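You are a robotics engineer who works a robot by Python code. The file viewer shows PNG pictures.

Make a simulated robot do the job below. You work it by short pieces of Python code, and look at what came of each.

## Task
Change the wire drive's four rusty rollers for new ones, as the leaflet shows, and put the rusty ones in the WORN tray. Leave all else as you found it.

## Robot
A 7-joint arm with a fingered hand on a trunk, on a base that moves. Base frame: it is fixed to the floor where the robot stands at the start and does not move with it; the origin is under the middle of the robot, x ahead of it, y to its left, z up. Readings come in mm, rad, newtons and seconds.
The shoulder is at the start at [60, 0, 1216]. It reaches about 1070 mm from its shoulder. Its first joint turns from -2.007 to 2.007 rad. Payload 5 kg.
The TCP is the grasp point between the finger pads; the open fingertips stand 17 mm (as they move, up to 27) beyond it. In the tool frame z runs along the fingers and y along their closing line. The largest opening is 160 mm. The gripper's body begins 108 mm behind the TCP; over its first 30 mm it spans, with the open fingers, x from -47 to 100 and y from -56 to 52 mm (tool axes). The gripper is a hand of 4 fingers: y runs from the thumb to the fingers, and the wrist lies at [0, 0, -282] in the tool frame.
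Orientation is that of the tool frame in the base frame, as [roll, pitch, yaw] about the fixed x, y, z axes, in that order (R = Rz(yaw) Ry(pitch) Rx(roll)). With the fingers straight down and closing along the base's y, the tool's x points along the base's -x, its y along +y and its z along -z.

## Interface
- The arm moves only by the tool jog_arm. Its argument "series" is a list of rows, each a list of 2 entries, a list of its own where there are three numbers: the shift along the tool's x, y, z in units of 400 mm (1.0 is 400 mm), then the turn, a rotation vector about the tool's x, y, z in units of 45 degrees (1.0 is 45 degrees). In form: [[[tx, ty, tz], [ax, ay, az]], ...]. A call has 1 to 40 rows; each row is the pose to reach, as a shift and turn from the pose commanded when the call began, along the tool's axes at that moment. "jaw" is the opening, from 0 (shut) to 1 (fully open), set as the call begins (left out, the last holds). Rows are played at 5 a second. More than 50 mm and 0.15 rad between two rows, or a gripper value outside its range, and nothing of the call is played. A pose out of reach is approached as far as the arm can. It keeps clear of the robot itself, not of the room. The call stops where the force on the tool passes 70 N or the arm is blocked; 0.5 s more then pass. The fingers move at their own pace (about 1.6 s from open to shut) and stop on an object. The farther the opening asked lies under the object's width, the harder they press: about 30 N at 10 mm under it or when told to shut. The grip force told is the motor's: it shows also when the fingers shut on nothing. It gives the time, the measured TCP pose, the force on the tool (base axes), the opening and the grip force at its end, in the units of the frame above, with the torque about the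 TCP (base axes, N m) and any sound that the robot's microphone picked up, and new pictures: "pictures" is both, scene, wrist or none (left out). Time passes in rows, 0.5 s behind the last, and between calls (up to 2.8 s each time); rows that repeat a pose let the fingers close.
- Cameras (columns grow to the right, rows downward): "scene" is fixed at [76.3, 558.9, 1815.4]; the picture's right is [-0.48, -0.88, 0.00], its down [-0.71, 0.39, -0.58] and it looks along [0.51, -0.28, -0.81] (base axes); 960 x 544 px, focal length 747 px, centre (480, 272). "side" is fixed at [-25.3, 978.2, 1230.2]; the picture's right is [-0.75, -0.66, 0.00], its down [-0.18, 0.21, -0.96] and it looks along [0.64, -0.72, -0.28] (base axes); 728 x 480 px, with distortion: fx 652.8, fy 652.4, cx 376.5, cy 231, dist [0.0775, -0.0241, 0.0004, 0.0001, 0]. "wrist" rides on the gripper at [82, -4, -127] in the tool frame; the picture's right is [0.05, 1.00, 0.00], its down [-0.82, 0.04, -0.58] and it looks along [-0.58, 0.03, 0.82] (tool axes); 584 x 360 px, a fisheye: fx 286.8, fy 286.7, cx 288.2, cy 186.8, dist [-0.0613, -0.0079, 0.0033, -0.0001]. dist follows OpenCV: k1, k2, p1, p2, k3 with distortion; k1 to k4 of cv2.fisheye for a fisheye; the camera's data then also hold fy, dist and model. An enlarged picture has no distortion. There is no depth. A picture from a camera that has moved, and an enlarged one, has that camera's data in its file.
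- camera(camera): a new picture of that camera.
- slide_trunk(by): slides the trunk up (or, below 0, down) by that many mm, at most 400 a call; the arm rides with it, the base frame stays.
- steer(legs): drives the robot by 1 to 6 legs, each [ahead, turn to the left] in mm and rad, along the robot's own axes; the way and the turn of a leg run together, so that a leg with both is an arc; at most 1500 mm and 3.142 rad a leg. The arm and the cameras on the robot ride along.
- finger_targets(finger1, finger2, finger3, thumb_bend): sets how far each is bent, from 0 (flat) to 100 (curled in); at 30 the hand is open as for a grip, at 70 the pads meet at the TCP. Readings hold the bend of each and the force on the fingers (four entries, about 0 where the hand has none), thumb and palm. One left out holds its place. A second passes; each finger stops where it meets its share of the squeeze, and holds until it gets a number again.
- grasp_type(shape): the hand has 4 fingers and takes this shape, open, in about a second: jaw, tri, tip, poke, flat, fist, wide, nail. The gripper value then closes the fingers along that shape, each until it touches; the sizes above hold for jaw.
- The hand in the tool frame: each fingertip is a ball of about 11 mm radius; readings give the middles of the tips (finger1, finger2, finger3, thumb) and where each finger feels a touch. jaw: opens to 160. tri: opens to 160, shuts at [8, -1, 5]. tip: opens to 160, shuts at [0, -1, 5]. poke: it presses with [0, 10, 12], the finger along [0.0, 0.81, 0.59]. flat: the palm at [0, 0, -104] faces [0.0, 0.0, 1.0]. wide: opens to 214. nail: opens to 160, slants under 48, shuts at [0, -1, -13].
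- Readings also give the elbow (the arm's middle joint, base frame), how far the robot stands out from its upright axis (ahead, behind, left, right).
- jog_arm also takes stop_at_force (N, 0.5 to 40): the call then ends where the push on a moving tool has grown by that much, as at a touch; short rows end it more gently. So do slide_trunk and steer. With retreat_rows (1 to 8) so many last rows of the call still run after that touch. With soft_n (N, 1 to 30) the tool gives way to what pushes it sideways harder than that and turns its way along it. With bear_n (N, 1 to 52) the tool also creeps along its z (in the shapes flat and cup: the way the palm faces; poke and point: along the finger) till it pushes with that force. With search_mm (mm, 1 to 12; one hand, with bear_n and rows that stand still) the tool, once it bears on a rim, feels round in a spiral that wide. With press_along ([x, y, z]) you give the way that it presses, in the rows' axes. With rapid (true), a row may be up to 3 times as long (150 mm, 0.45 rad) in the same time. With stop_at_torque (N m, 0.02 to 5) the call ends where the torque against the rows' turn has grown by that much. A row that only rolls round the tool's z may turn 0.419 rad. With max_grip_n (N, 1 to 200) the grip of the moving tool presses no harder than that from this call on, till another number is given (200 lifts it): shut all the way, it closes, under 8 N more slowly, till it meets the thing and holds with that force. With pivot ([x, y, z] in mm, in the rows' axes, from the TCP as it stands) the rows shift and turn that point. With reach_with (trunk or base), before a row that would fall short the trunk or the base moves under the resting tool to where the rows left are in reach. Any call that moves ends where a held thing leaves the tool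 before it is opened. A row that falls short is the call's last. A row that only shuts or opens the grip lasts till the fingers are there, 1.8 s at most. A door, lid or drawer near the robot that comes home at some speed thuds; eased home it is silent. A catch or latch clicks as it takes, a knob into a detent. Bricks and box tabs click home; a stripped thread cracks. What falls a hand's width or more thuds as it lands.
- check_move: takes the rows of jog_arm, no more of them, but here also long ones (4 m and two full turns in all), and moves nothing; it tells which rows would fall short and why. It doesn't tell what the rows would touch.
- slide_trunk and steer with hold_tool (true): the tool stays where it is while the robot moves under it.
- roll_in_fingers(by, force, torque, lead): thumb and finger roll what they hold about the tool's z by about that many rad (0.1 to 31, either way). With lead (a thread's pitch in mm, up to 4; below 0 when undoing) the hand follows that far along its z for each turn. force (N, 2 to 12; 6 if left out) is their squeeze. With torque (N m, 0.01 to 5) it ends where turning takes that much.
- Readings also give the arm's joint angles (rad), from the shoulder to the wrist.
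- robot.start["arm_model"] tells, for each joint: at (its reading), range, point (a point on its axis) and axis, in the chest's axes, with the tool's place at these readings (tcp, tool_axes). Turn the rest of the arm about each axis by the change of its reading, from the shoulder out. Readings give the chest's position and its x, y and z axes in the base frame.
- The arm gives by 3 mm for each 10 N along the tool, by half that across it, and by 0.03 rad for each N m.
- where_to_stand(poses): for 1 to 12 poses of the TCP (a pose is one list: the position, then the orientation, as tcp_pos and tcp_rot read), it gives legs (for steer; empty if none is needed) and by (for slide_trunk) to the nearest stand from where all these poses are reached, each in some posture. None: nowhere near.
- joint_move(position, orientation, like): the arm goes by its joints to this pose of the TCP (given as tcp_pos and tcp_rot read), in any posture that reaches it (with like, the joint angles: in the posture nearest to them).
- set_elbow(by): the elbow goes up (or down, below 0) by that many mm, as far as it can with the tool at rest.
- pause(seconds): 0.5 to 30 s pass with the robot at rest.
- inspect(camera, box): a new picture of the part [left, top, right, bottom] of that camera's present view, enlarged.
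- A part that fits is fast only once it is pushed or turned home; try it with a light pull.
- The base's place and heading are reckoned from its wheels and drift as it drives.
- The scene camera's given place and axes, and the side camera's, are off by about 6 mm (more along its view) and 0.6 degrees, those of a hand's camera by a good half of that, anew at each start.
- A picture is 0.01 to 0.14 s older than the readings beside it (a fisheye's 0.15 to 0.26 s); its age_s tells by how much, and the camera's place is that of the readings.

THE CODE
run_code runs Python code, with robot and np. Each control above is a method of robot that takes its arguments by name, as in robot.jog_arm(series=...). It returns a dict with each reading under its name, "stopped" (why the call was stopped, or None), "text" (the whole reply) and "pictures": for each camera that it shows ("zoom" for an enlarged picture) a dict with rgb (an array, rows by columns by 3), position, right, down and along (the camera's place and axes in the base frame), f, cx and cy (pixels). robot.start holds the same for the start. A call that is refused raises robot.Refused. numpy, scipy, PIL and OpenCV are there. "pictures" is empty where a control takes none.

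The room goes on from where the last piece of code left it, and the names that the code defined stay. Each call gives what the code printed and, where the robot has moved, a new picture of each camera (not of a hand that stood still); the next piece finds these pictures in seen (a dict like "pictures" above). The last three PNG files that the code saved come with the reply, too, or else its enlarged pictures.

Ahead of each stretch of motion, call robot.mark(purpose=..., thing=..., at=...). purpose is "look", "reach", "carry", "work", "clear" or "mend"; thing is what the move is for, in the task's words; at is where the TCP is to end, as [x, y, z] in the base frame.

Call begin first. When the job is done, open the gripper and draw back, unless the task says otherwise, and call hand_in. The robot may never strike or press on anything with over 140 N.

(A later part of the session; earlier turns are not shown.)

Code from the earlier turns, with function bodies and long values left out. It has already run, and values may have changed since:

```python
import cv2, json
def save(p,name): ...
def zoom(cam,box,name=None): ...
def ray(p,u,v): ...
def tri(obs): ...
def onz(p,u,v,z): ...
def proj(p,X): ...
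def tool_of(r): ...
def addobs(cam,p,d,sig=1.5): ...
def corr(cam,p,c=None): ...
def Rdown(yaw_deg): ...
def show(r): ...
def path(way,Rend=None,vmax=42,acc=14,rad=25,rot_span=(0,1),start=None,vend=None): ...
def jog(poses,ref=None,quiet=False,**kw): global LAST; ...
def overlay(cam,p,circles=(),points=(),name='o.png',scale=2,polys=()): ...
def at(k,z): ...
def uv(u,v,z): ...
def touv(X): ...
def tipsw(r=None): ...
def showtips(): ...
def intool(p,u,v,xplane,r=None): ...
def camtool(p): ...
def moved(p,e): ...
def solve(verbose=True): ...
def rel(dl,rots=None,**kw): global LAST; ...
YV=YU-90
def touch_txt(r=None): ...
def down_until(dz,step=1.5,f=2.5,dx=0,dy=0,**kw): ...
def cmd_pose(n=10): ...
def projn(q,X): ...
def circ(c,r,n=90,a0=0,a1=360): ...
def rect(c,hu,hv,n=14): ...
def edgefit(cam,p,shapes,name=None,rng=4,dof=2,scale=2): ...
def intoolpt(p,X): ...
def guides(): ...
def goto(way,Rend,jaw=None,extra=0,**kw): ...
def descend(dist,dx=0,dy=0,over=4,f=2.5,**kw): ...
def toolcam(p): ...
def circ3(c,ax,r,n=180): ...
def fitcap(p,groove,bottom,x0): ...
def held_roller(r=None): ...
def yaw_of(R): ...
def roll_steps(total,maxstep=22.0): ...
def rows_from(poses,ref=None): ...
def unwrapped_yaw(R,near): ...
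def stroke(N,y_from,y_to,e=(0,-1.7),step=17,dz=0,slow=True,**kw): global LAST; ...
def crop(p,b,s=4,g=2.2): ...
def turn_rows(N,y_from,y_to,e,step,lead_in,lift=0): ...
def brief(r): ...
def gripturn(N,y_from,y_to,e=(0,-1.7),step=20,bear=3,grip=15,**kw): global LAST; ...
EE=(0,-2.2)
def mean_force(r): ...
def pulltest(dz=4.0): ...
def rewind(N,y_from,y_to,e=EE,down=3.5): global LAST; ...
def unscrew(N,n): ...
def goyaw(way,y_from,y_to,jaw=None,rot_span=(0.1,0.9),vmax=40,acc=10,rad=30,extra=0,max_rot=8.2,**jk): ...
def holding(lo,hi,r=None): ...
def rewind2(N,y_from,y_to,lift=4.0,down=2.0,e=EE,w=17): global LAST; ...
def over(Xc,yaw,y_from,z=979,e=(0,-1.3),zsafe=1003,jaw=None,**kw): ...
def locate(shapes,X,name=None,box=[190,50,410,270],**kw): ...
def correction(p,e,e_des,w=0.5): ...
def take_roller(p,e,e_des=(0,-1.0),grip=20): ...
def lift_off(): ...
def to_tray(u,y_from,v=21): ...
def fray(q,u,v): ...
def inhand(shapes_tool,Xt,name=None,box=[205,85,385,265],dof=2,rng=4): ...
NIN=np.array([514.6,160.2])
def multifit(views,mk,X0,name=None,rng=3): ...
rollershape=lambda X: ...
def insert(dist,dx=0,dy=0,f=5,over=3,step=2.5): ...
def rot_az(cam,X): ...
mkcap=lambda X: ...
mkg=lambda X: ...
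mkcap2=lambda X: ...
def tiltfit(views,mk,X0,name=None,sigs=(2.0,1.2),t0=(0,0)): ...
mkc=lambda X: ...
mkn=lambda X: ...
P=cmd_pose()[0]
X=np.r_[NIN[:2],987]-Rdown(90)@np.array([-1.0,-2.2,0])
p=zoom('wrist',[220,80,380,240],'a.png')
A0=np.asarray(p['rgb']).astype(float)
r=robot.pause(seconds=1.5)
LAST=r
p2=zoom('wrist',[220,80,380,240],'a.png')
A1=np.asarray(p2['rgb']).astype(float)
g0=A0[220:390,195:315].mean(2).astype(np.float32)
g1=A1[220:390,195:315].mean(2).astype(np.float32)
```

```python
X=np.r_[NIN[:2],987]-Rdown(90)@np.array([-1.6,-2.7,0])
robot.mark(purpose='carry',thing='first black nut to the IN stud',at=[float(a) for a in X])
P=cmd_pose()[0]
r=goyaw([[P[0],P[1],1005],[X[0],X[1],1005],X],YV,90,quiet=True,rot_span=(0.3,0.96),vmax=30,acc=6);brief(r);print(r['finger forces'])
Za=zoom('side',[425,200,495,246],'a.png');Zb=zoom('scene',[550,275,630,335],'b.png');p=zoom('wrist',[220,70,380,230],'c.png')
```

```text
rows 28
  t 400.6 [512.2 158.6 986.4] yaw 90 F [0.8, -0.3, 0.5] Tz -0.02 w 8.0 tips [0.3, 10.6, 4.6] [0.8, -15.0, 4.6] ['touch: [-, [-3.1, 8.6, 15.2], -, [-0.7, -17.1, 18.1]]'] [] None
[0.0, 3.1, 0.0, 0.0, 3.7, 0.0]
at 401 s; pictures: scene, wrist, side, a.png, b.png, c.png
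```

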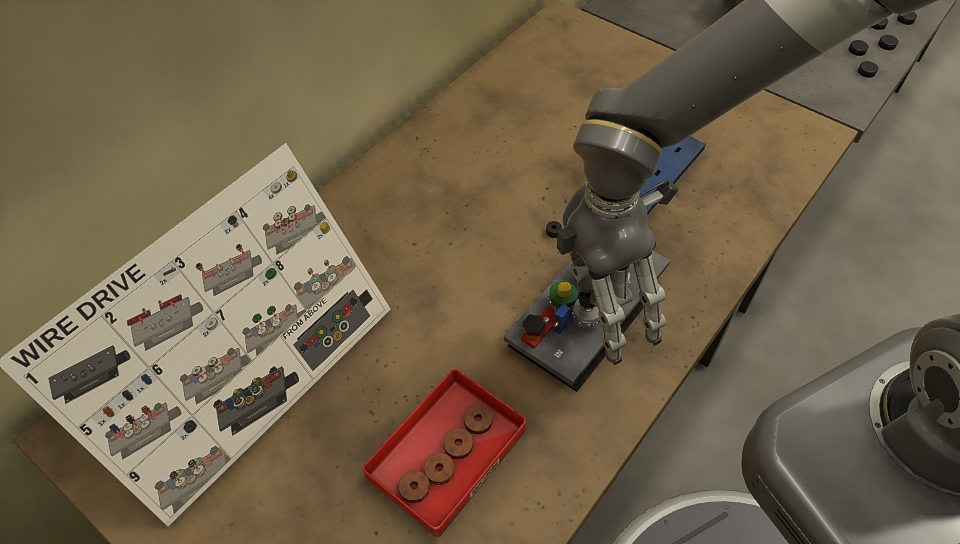

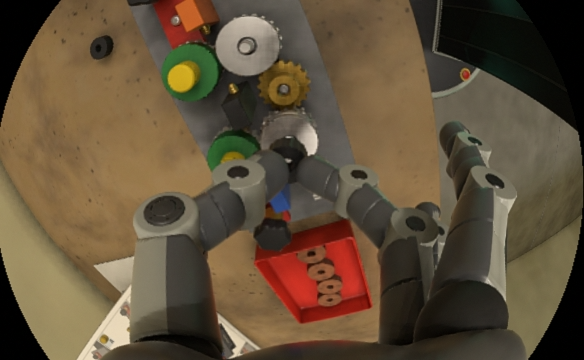

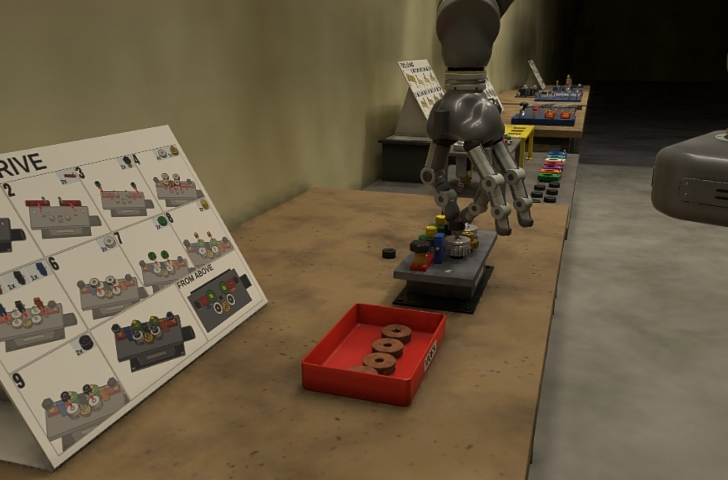

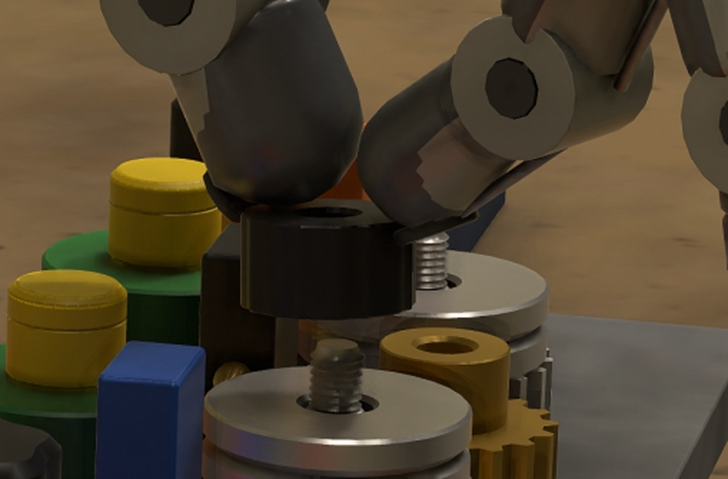

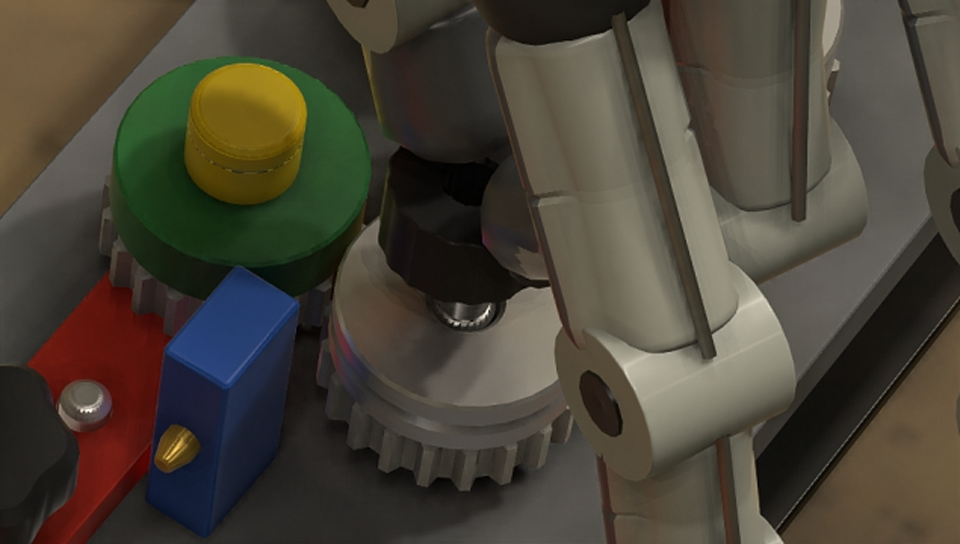

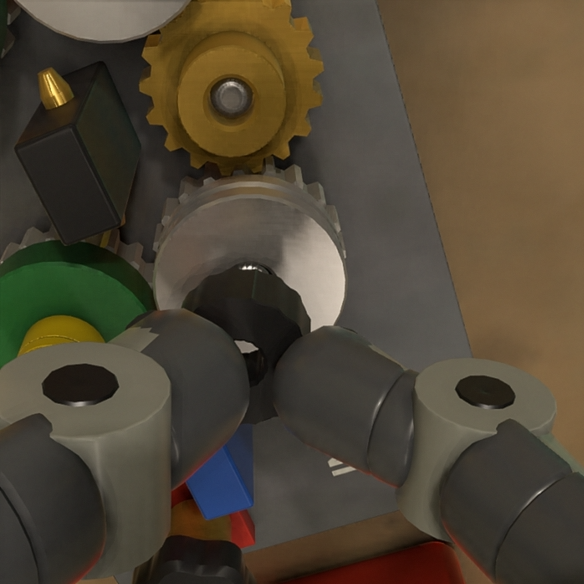

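```python
azN=rot_az('side',np.r_[NIN[:2],950]);azS=rot_az('scene',np.r_[NIN[:2],950]);print(azN,azS)
mkn2=lambda X:[circ(X,12.8,70,azN-75,azN+75),circ(X+[0,0,14],12.8,40,azN-70,azN+30)]
xn,tn,s=tiltfit([('side',Za),('scene',Zb)],mkn2,np.array([515.5,160.5,955.5]),'a.png');print(xn,tn,s)
xn2,s=multifit([('side',Za),('scene',Zb)],mkn2,np.array([515.5,160.5,955.5]),'c.png');print(xn2,s)
g,s=multifit([('side',Za),('scene',Zb)],lambda X:[circ(X,19.2,90,azN-100,azN+40),circ(X,6.1,30,azN-70,azN+70)],np.array([NIN[0],NIN[1],941]),'b.png');print(g,s)
c=cmd_pose();print(c[0],c[1].T@(np.r_[g[:2],xn[2]]-xn),c[1].T@(np.r_[NIN[:2],xn2[2]]-xn2), c[1].T@np.r_[tn,0], c[1].T@(xn-c[0]))
```

```text
123.42578698300655 137.70874817249464
[515.3 161.5 955.8] [3.4 4.9] 0.8596318379310646
[515.5 161.5 956.9] 0.7094690257386707
[513.9 161.1 940.1] 0.6634133510618396
[511.8 158.4 987.4] [ 0.4  1.4 -0. ] [1.3 0.9 0. ] [-4.9 -3.4 -0. ] [-3.  -3.4 31.6]
at 401 s; pictures: scene, wrist, side, a.png, c.png, b.png
```

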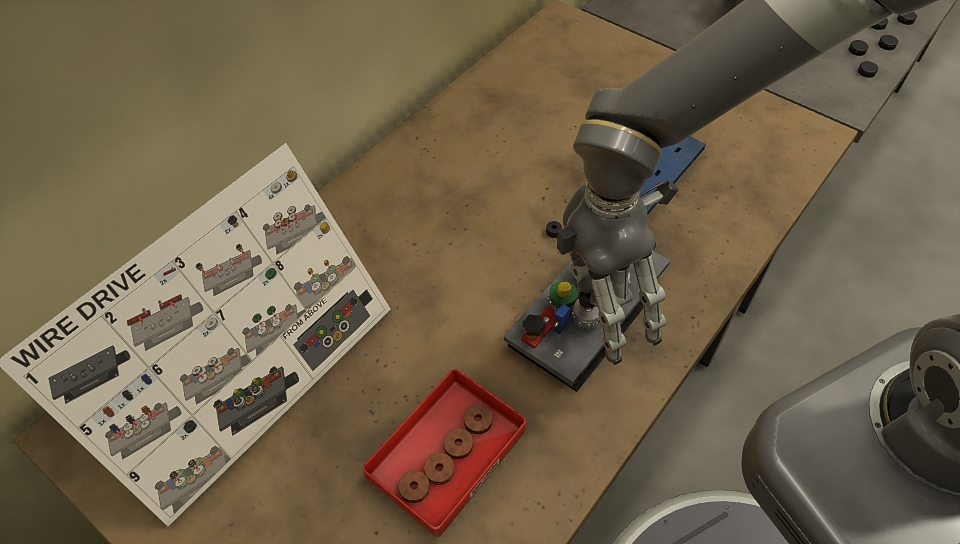

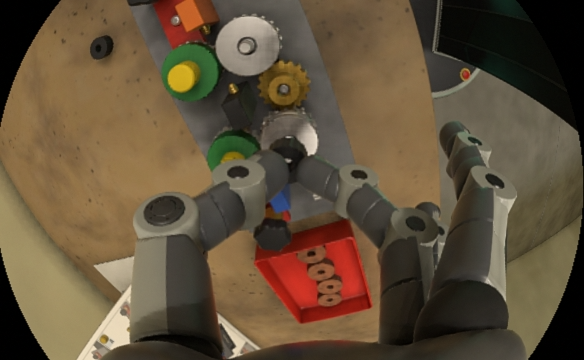

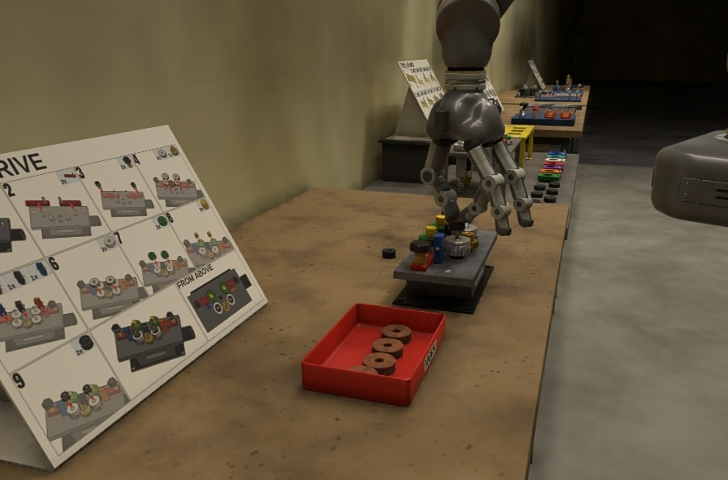

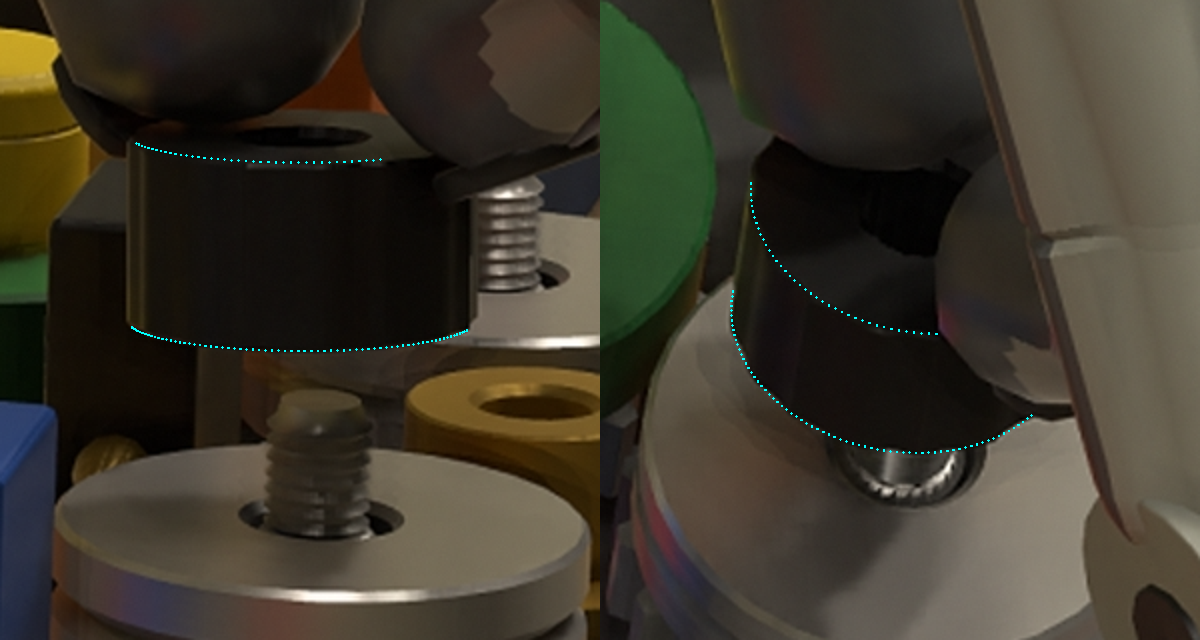

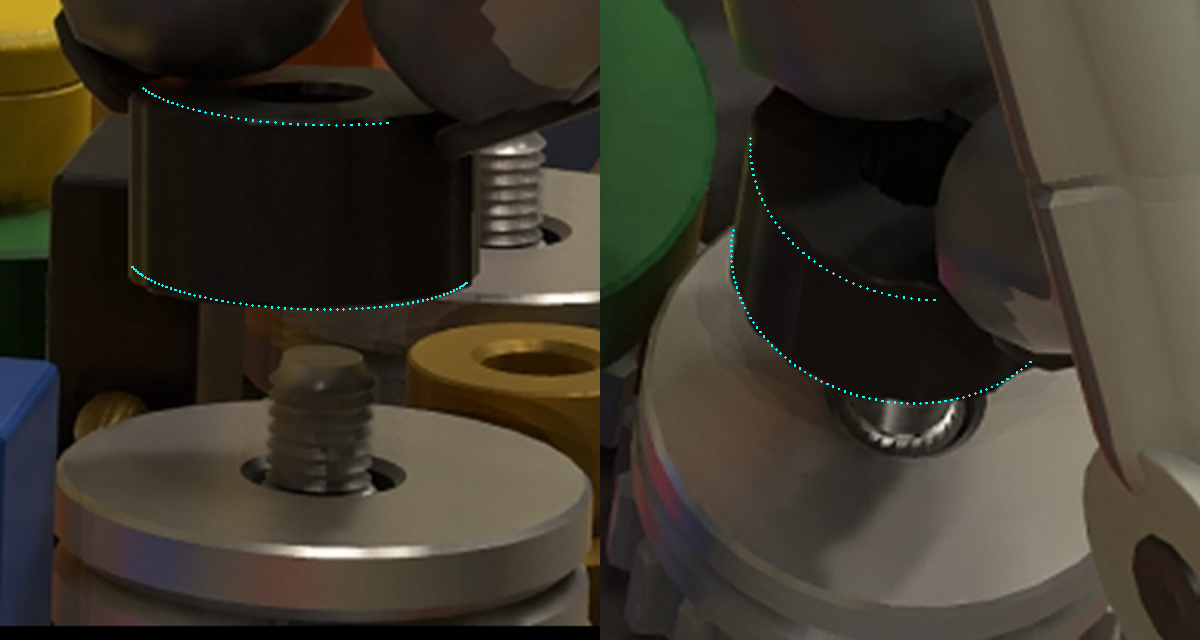

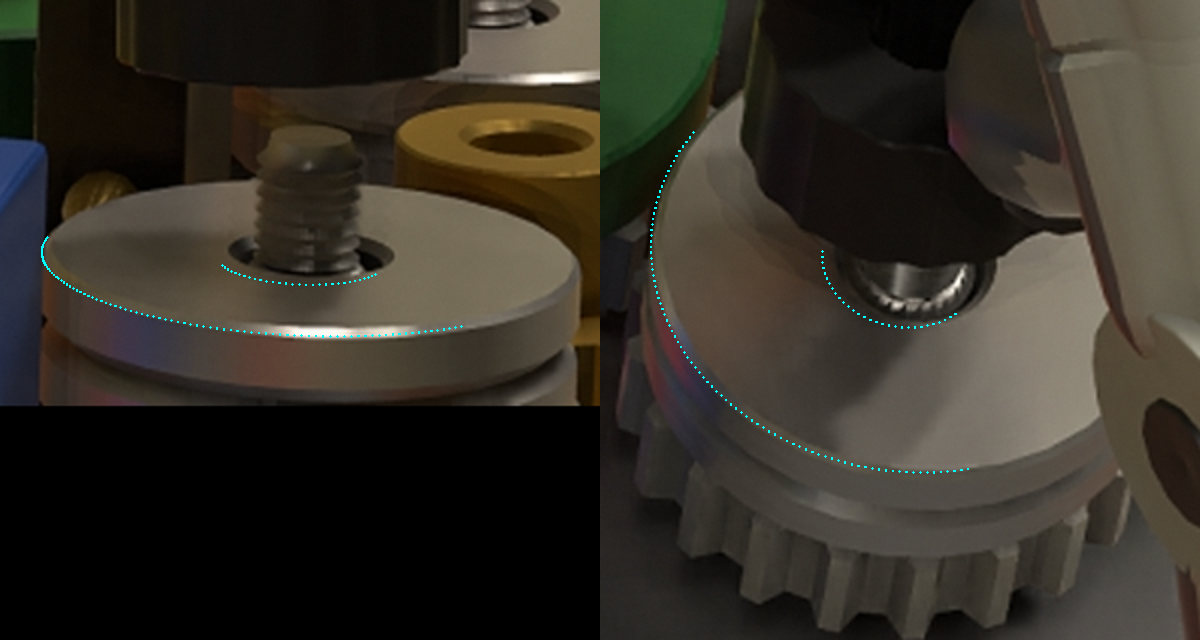

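```python
robot.mark(purpose='carry',thing='first black nut onto the IN stud',at=[511.3,157.2,977])
r=rel([[0.8,0.5,1.2],[1.2,0.8,2.6]]+[[1.2,0.8,z] for z in (4.2,5.8,7.2,8.6,10,11.4,12.8)],stop_at_force=3,quiet=True);brief(r);print(r['finger forces'])
Za=zoom('side',[425,200,495,246],'a.png');Zb=zoom('scene',[550,275,630,335],'b.png')
xn,tn,s=tiltfit([('side',Za),('scene',Zb)],mkn2,np.array([514.6,160.2,LAST['tcp_pos'][2]-30.5]),'c.png');print(xn,tn,s)
c=cmd_pose();print(c[0],c[1].T@(xn-c[0]))
```

```text
t 403.0 [510.3 157.3 977.5] yaw 90 F [-0.3, 0.0, 0.2] Tz 0.03 w 9.5 tips [-0.7, 11.9, 4.3] [0.2, -15.2, 3.2] ['touch: [-, [-2.4, 9.0, 16.6], -, [-1.5, -16.4, 16.5]]'] [] stopped in row 9: the force on the tool changed by as much as was asked; the commanded pose now lies on the row's line, as far along as the tool got
[0.0, 4.9, 0.1, 0.0, 5.8, 0.1]
[514.  160.2 946.2] [0.3 0.3] 0.737145948979008
[511.2 157.5 976.7] [-2.7 -2.8 30.5]
at 403 s; pictures: scene, wrist, side, a.png, b.png, c.png
```

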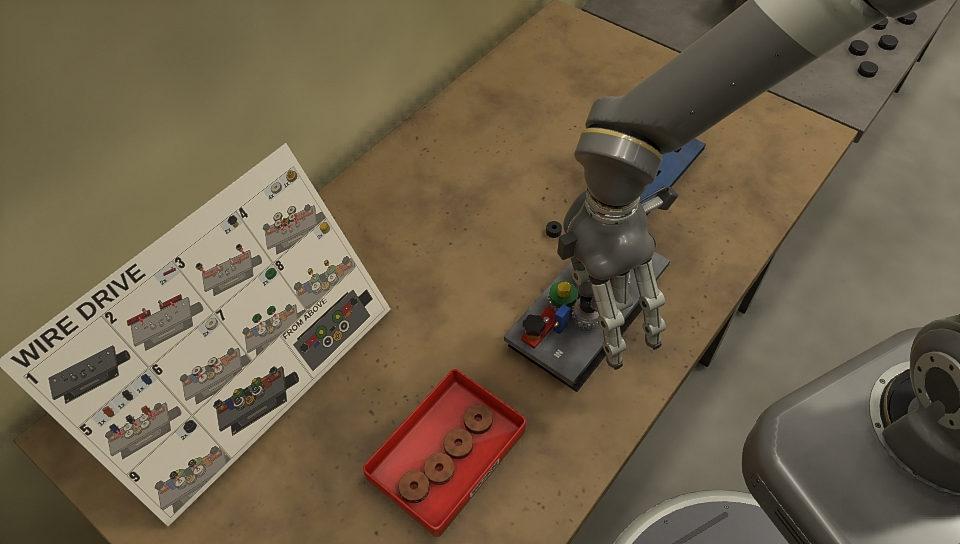

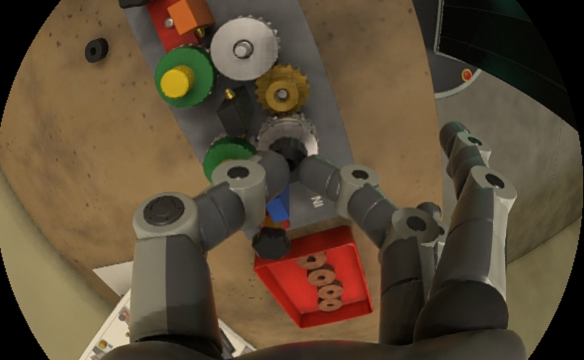

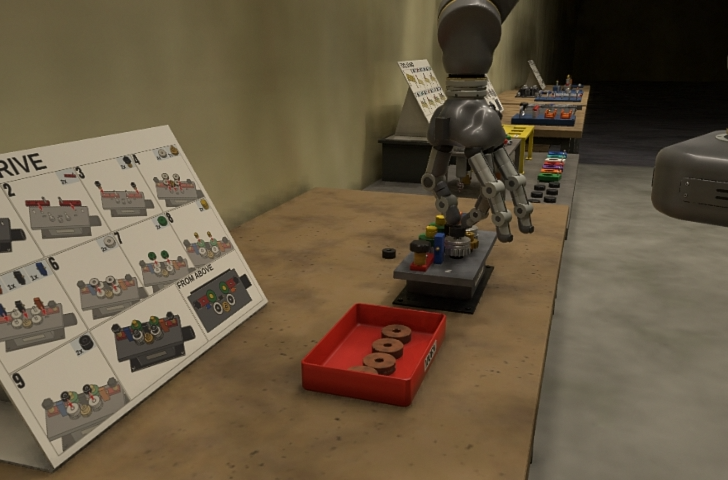

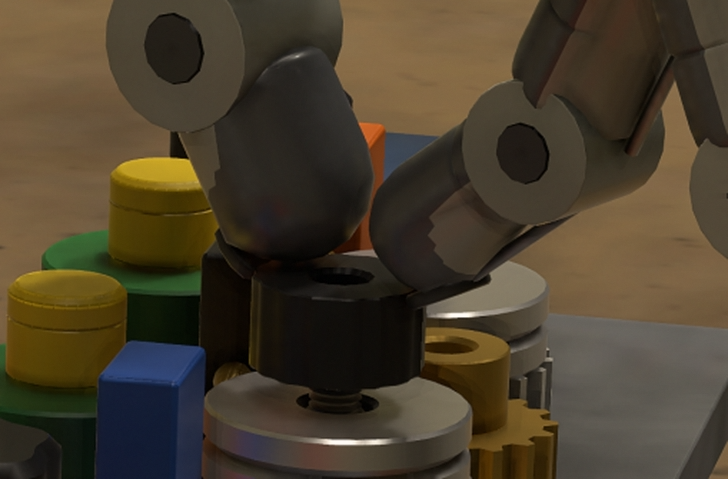

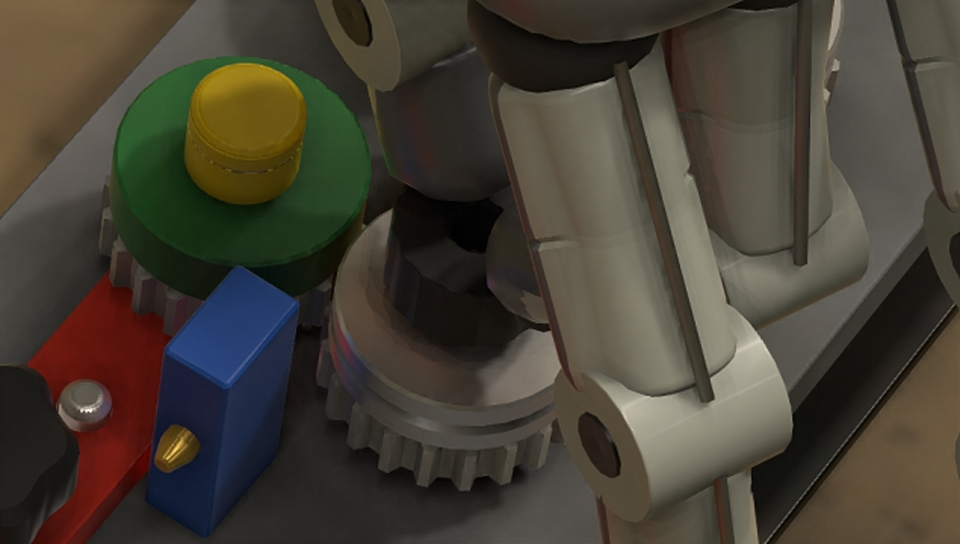

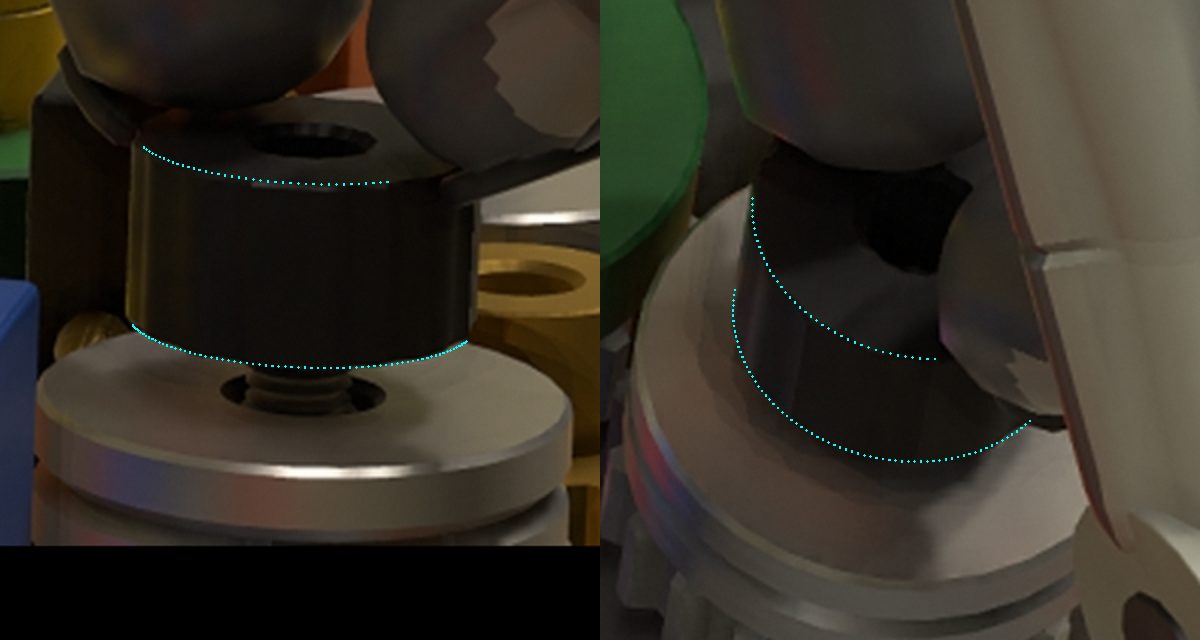

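```python
print([l for l in LAST['text'].split('\n') if 'joint' in l])
EN=(-2.3,-2.7)
rows,pv=turn_rows(NIN,90,-270,EN,20,0);print(len(rows),pv,rows[0],rows[-1])
print(robot.check_move(series=rows)['text'][:600])
```

```text
['joint angles: [0.248, 0.419, 0.726, 2.253, -0.668, 0.728, -2.496]', "joints allow a turn about the tool's z of: [6.283, -0.698]"]
21 [-2.3, -2.7, 0.0] [[-0.0011498404623810237, -0.0016307813766908853, 0.0], [0.0, 0.0, 0.06666666666666667]] [[-0.0011498404623810237, -0.0016307813766908853, 0.0], [0.0, 0.0, 7.999872423005608]]
every row is in reach
fingertips at the last pose, as now bent (base frame): [[418.0, 128.0, 971.0], [500.0, 158.0, 971.0], [418.0, 188.0, 971.0], [527.0, 158.0, 973.0]]
at 403 s; pictures: scene, wrist, side
```

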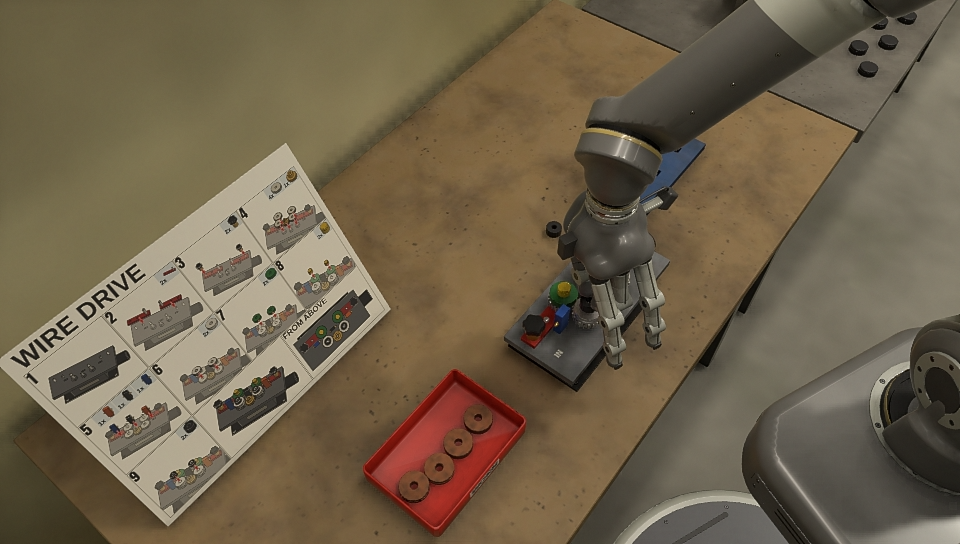

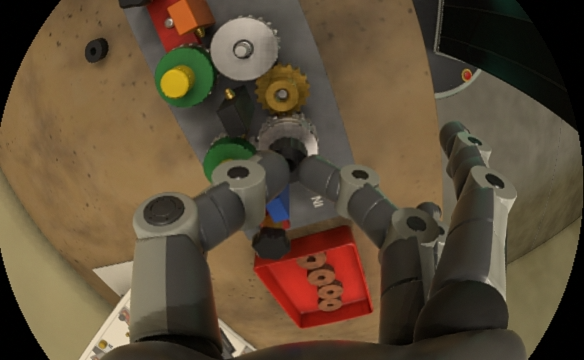

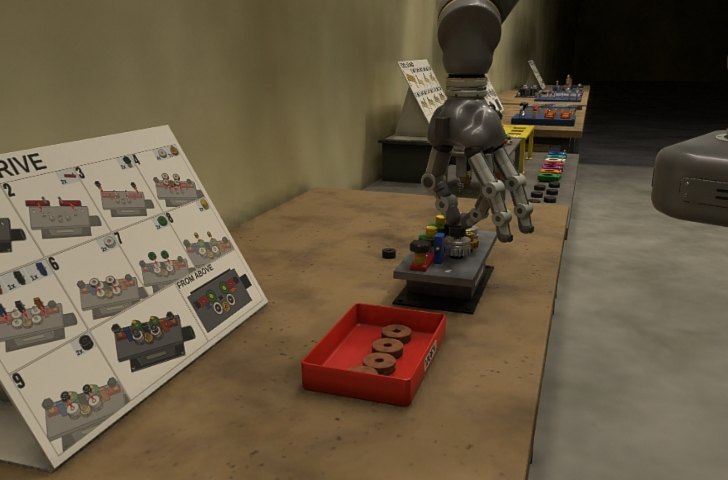

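```python
robot.mark(purpose='work',thing='first black nut: screw on',at=[512,157.5,975.5])
LAST=robot.jog_arm(series=rows,pivot=pv,bear_n=3,stop_at_torque=0.2);brief(LAST);print(LAST['finger forces'])
def nutheight(N,box_side,box_scene,z0,name='c.png'):
    Za=zoom('side',box_side,'a.png');Zb=zoom('scene',box_scene)
    xn,tn,s=tiltfit([('side',Za),('scene',Zb)],mkn2,np.array([N[0],N[1],z0]),name);print('nut bottom',xn,'tilt',tn,'score %.2f'%s);return xn
BI=([425,200,495,246],[550,275,630,335])
xn=nutheight(NIN,*BI,945.3)
```

```text
t 408.9 [510.8 158.4 975.9] yaw 90 F [-1.1, 0.1, 0.7] Tz 0.01 w 9.5 tips [-0.7, 11.9, 4.3] [0.2, -15.2, 3.2] ['touch: [-, [-3.1, 9.7, 17.0], -, [-1.9, -15.3, 16.7]]'] [] None
[0.1, 10.5, 0.0, 0.0, 10.7, 0.0]
nut bottom [514.  160.2 945. ] tilt [-0.   0.3] score 0.74
at 409 s; pictures: scene, wrist, side, a.png, c.png
```

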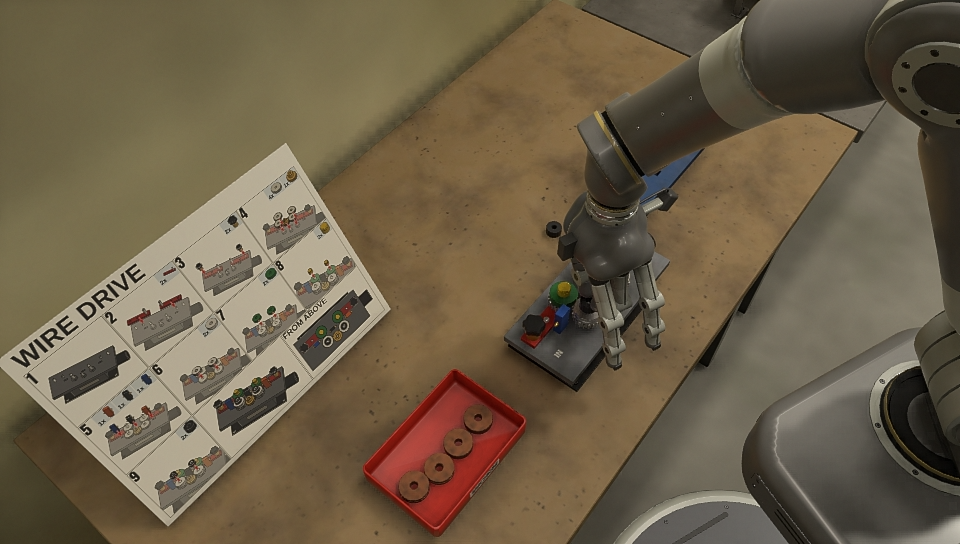

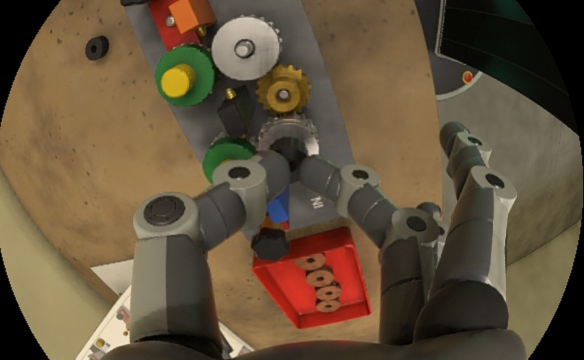

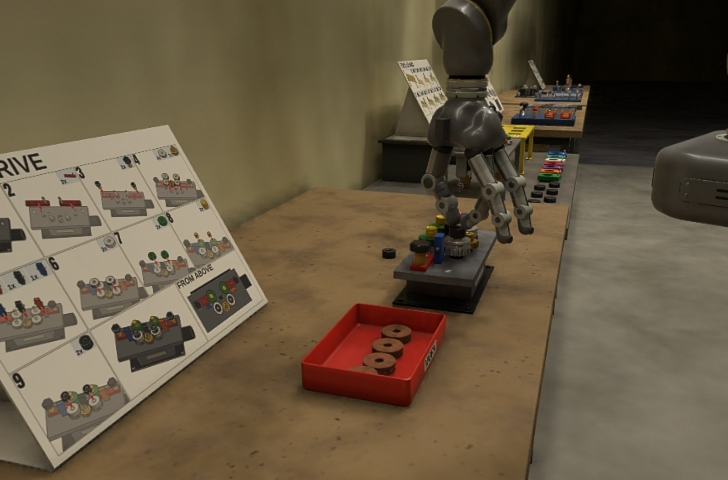

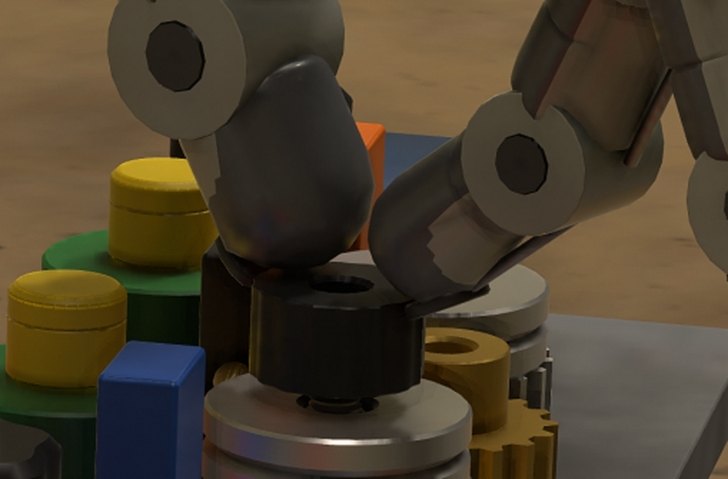

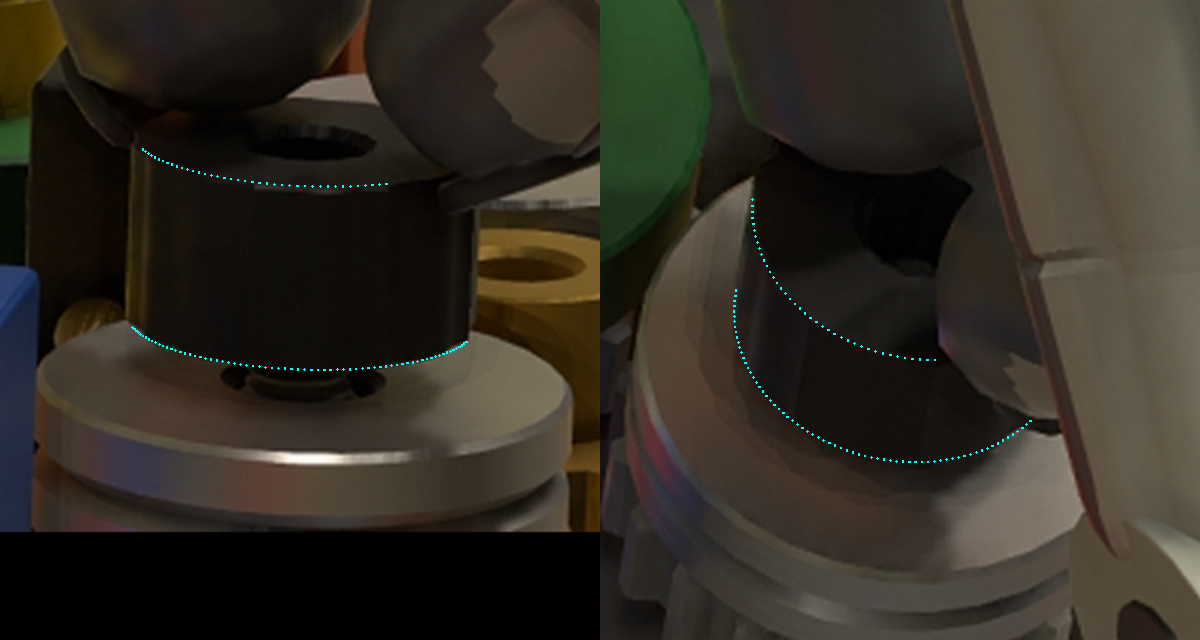

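```python
N1=np.array([514.3,160.2,955.])
robot.mark(purpose='work',thing='first black nut: screw on',at=[512,159.5,973])
for k in range(2):
    rewind2(N1,-270,110)
    r=gripturn(N1,110,-270,e=EE,stop_at_torque=0.2);print(r['finger forces'],[l for l in r['text'].split('\n') if 'joints allow' in l])
    xn=nutheight(NIN,*BI,943.7-1.3*k)
    if r['stopped'] or not holding(22,30): break
```

```text
t 414.0 [511.4 160.1 977.9] yaw 110 F [0.5, 0.2, -0.9] Tz 0.0 w 17.7 tips [0.2, 18.6, 6.4] [0.2, -21.0, 4.0] [] [] None
  t 421.6 [512.9 160.7 975.1] yaw 90 F [-1.0, -0.1, 3.0] Tz 0.04 w 2.2 tips [0.7, 11.7, 6.3] [-0.3, -13.2, 4.4] ['touch: [-, [2.7, 10.0, 18.2], -, [-2.2, -15.3, 19.5]]'] [] None
[0.0, 13.6, 0.1, 0.0, 13.4, 0.1] ["joints allow a turn about the tool's z of: [1.396, -6.283]"]
nut bottom [513.9 160.2 943.7] tilt [-0.1  0.5] score 0.76
  t 426.5 [510.9 160.3 975.4] yaw 110 F [-0.2, 0.0, 0.3] Tz -0.01 w 17.8 tips [-0.5, 19.6, 6.0] [0.1, -21.0, 5.1] [] [] None
  t 434.6 [512.  159.1 974.6] yaw 90 F [1.4, -0.2, 3.3] Tz 0.03 w 1.0 tips [-0.7, 12.0, 7.4] [-0.4, -14.0, 4.1] ['touch: [-, [-2.6, 10.4, 18.4], -, [2.9, -16.6, 19.0]]'] [] None
[0.0, 13.4, 0.0, 0.0, 13.5, 0.0] ["joints allow a turn about the tool's z of: [1.396, -6.283]"]
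nut bottom [513.8 160.1 942.5] tilt [-0.6  0.7] score 0.77
at 435 s; pictures: scene, wrist, side, a.png, c.png
```

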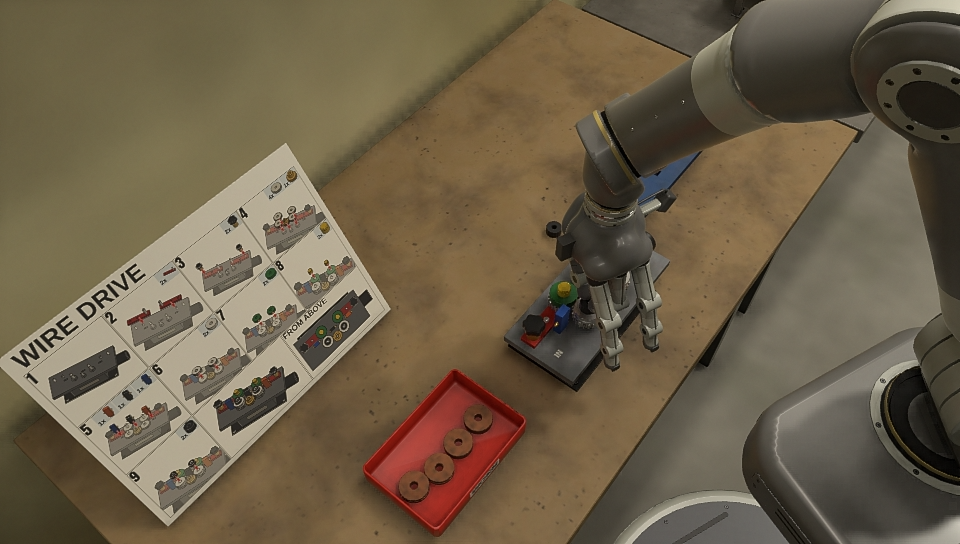

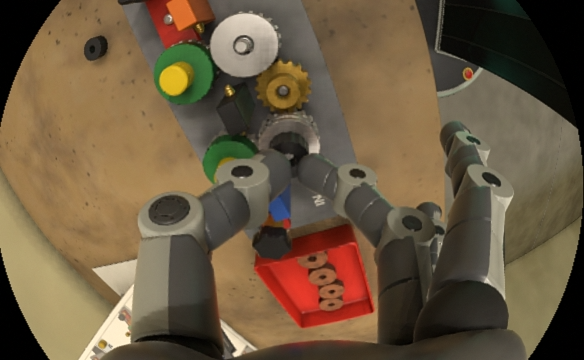

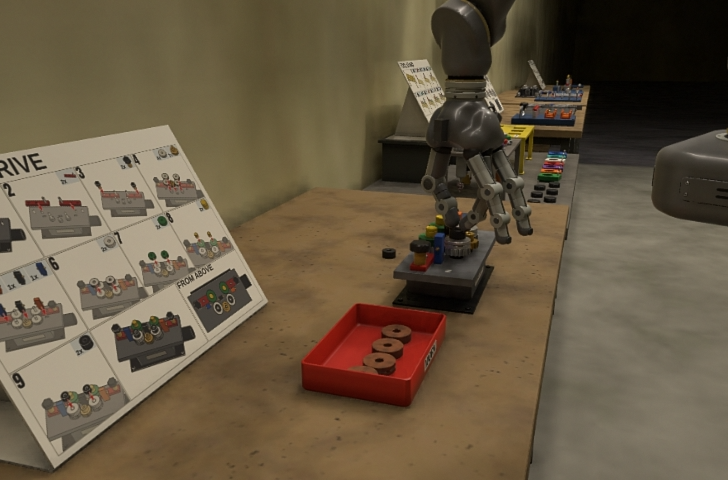

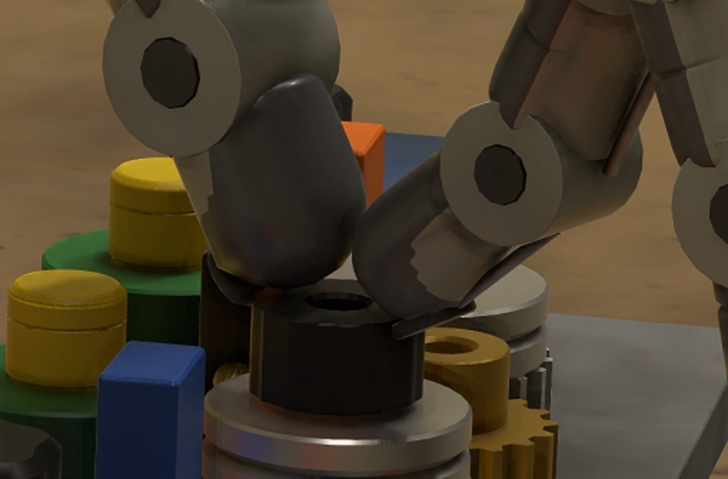

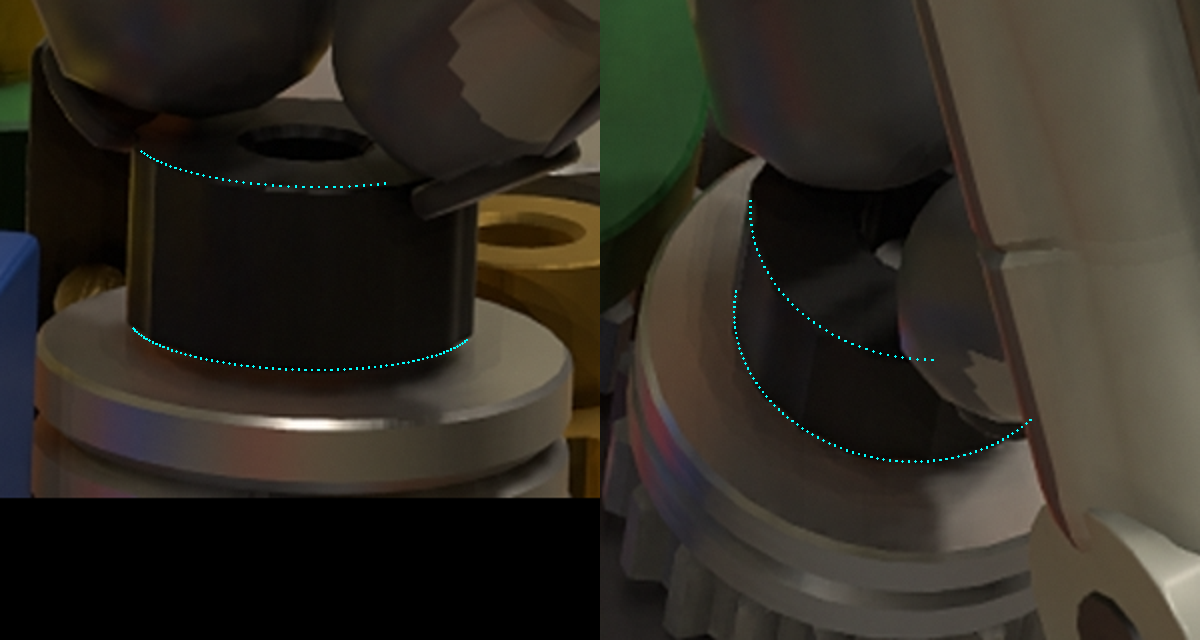

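```python
def lastturn(N,y_from,fast,total,grip=30,bear=5,tq=0.22,slow=8,e=EE,lead=3,close=True):
    global LAST
    c=cmd_pose(8);P,R=c[:2];e3=np.array([e[0],e[1],0.])
    sh=R.T@(np.r_[N[:2],P[2]]-(P+R@e3));sh[2]=0
    ang=[3.];v=3
    while ang[-1]<total-1e-6:
        vmax=20 if ang[-1]<fast-30 else (13 if ang[-1]<fast else slow)
        v=min(v+6,vmax);ang.append(min(total,ang[-1]+v))
    rows=[[[0.,0.,0.],[0.,0.,0.]]]*lead+[[[float(sh[0]/400),float(sh[1]/400),0.],[0.,0.,float(a/45)]] for a in ang]
    txt=robot.check_move(series=rows)['text'];print(len(rows),txt[:120]);assert 'every row is in reach' in txt
    kw=dict(jaw=0) if close else {}
    LAST=robot.jog_arm(series=rows,pivot=[float(x) for x in e3],max_grip_n=grip,bear_n=bear,stop_at_torque=tq,**kw);brief(LAST);print(LAST['finger forces'],LAST['ft_torque']);return LAST
robot.mark(purpose='work',thing='first black nut: tighten',at=[513,160,972])
rewind2(N1,-270,118)
r=lastturn(N1,118,290,425)
xn=nutheight(NIN,*BI,941.3)
```

```text
t 439.7 [513.2 159.5 977.1] yaw 118 F [0.4, 1.1, -0.1] Tz 0.01 w 17.8 tips [0.0, 19.0, 6.2] [-0.6, -21.3, 4.0] [] [] None
Traceback (most recent call last):
  File "code115", line 15, in <module>
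    r=lastturn(N1,118,290,425)
  File "code115", line 10, in lastturn
    txt=robot.check_move(series=rows)['text'];print(len(rows),txt[:120]);assert 'every row is in reach' in txt
        ~~~~~~~~~~~~~~~~^^^^^^^^^^^^^
Refused: 9.0 is not a number from -8.88889 to 8.88889
at 440 s; pictures: scene, wrist, side
```

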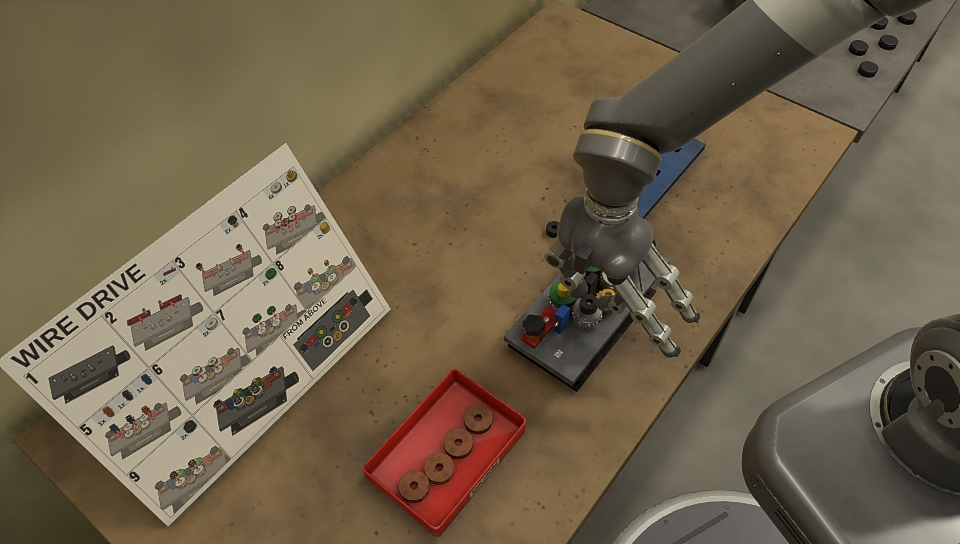

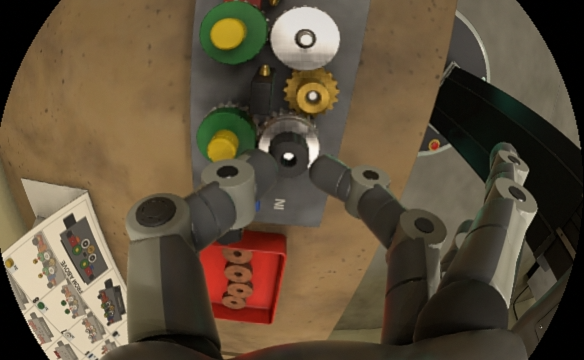

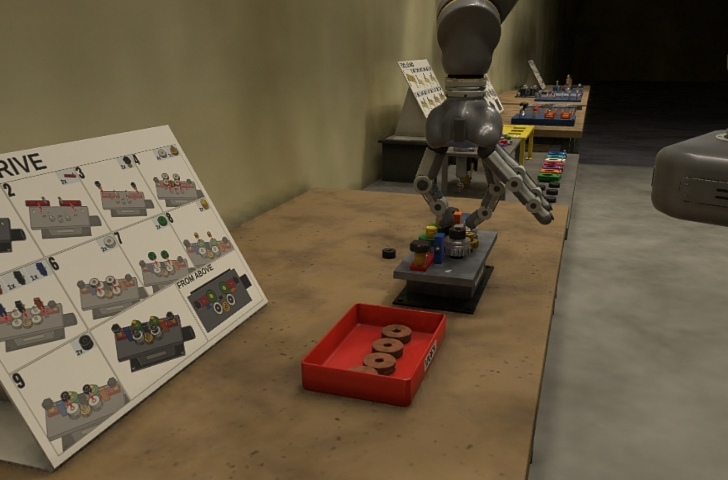

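```python
r=rel([[0,0,2.5],[0,0,4.8]],quiet=True);brief(r)
r=lastturn(N1,118,290,398)
xn=nutheight(NIN,*BI,941.3)
```

```text
t 440.5 [511.8 159.6 972.5] yaw 118 F [-0.3, -0.7, 1.0] Tz 0.01 w 17.9 tips [0.0, 19.0, 6.2] [-0.6, -21.3, 4.0] ['touch: [-, -, -, [-0.3, -14.7, 14.2]]'] [] None
34 every row is in reach
fingertips at the last pose, as now bent (base frame): [[384.0, 151.0, 986.0], [494.0, 162.0, 965.
  t 447.7 [512.6 158.6 972.4] yaw 156 F [0.7, -0.5, 0.5] Tz -0.14 w 3.8 tips [0.8, 13.9, 5.0] [0.4, -12.5, 4.0] ['touch: [-, [-0.6, 11.8, 17.8], -, [2.3, -13.6, 18.0]]'] [] stopped in row 25: the torque grew by the amount asked; the commanded pose is now the measured one
[0.0, 26.5, 0.1, 0.1, 30.8, 0.1] [0.02, 0.02, -0.14]
nut bottom [514.1 160.2 941.5] tilt [-0.9 -1.8] score 0.74
at 448 s; pictures: scene, wrist, side, a.png, c.png
```

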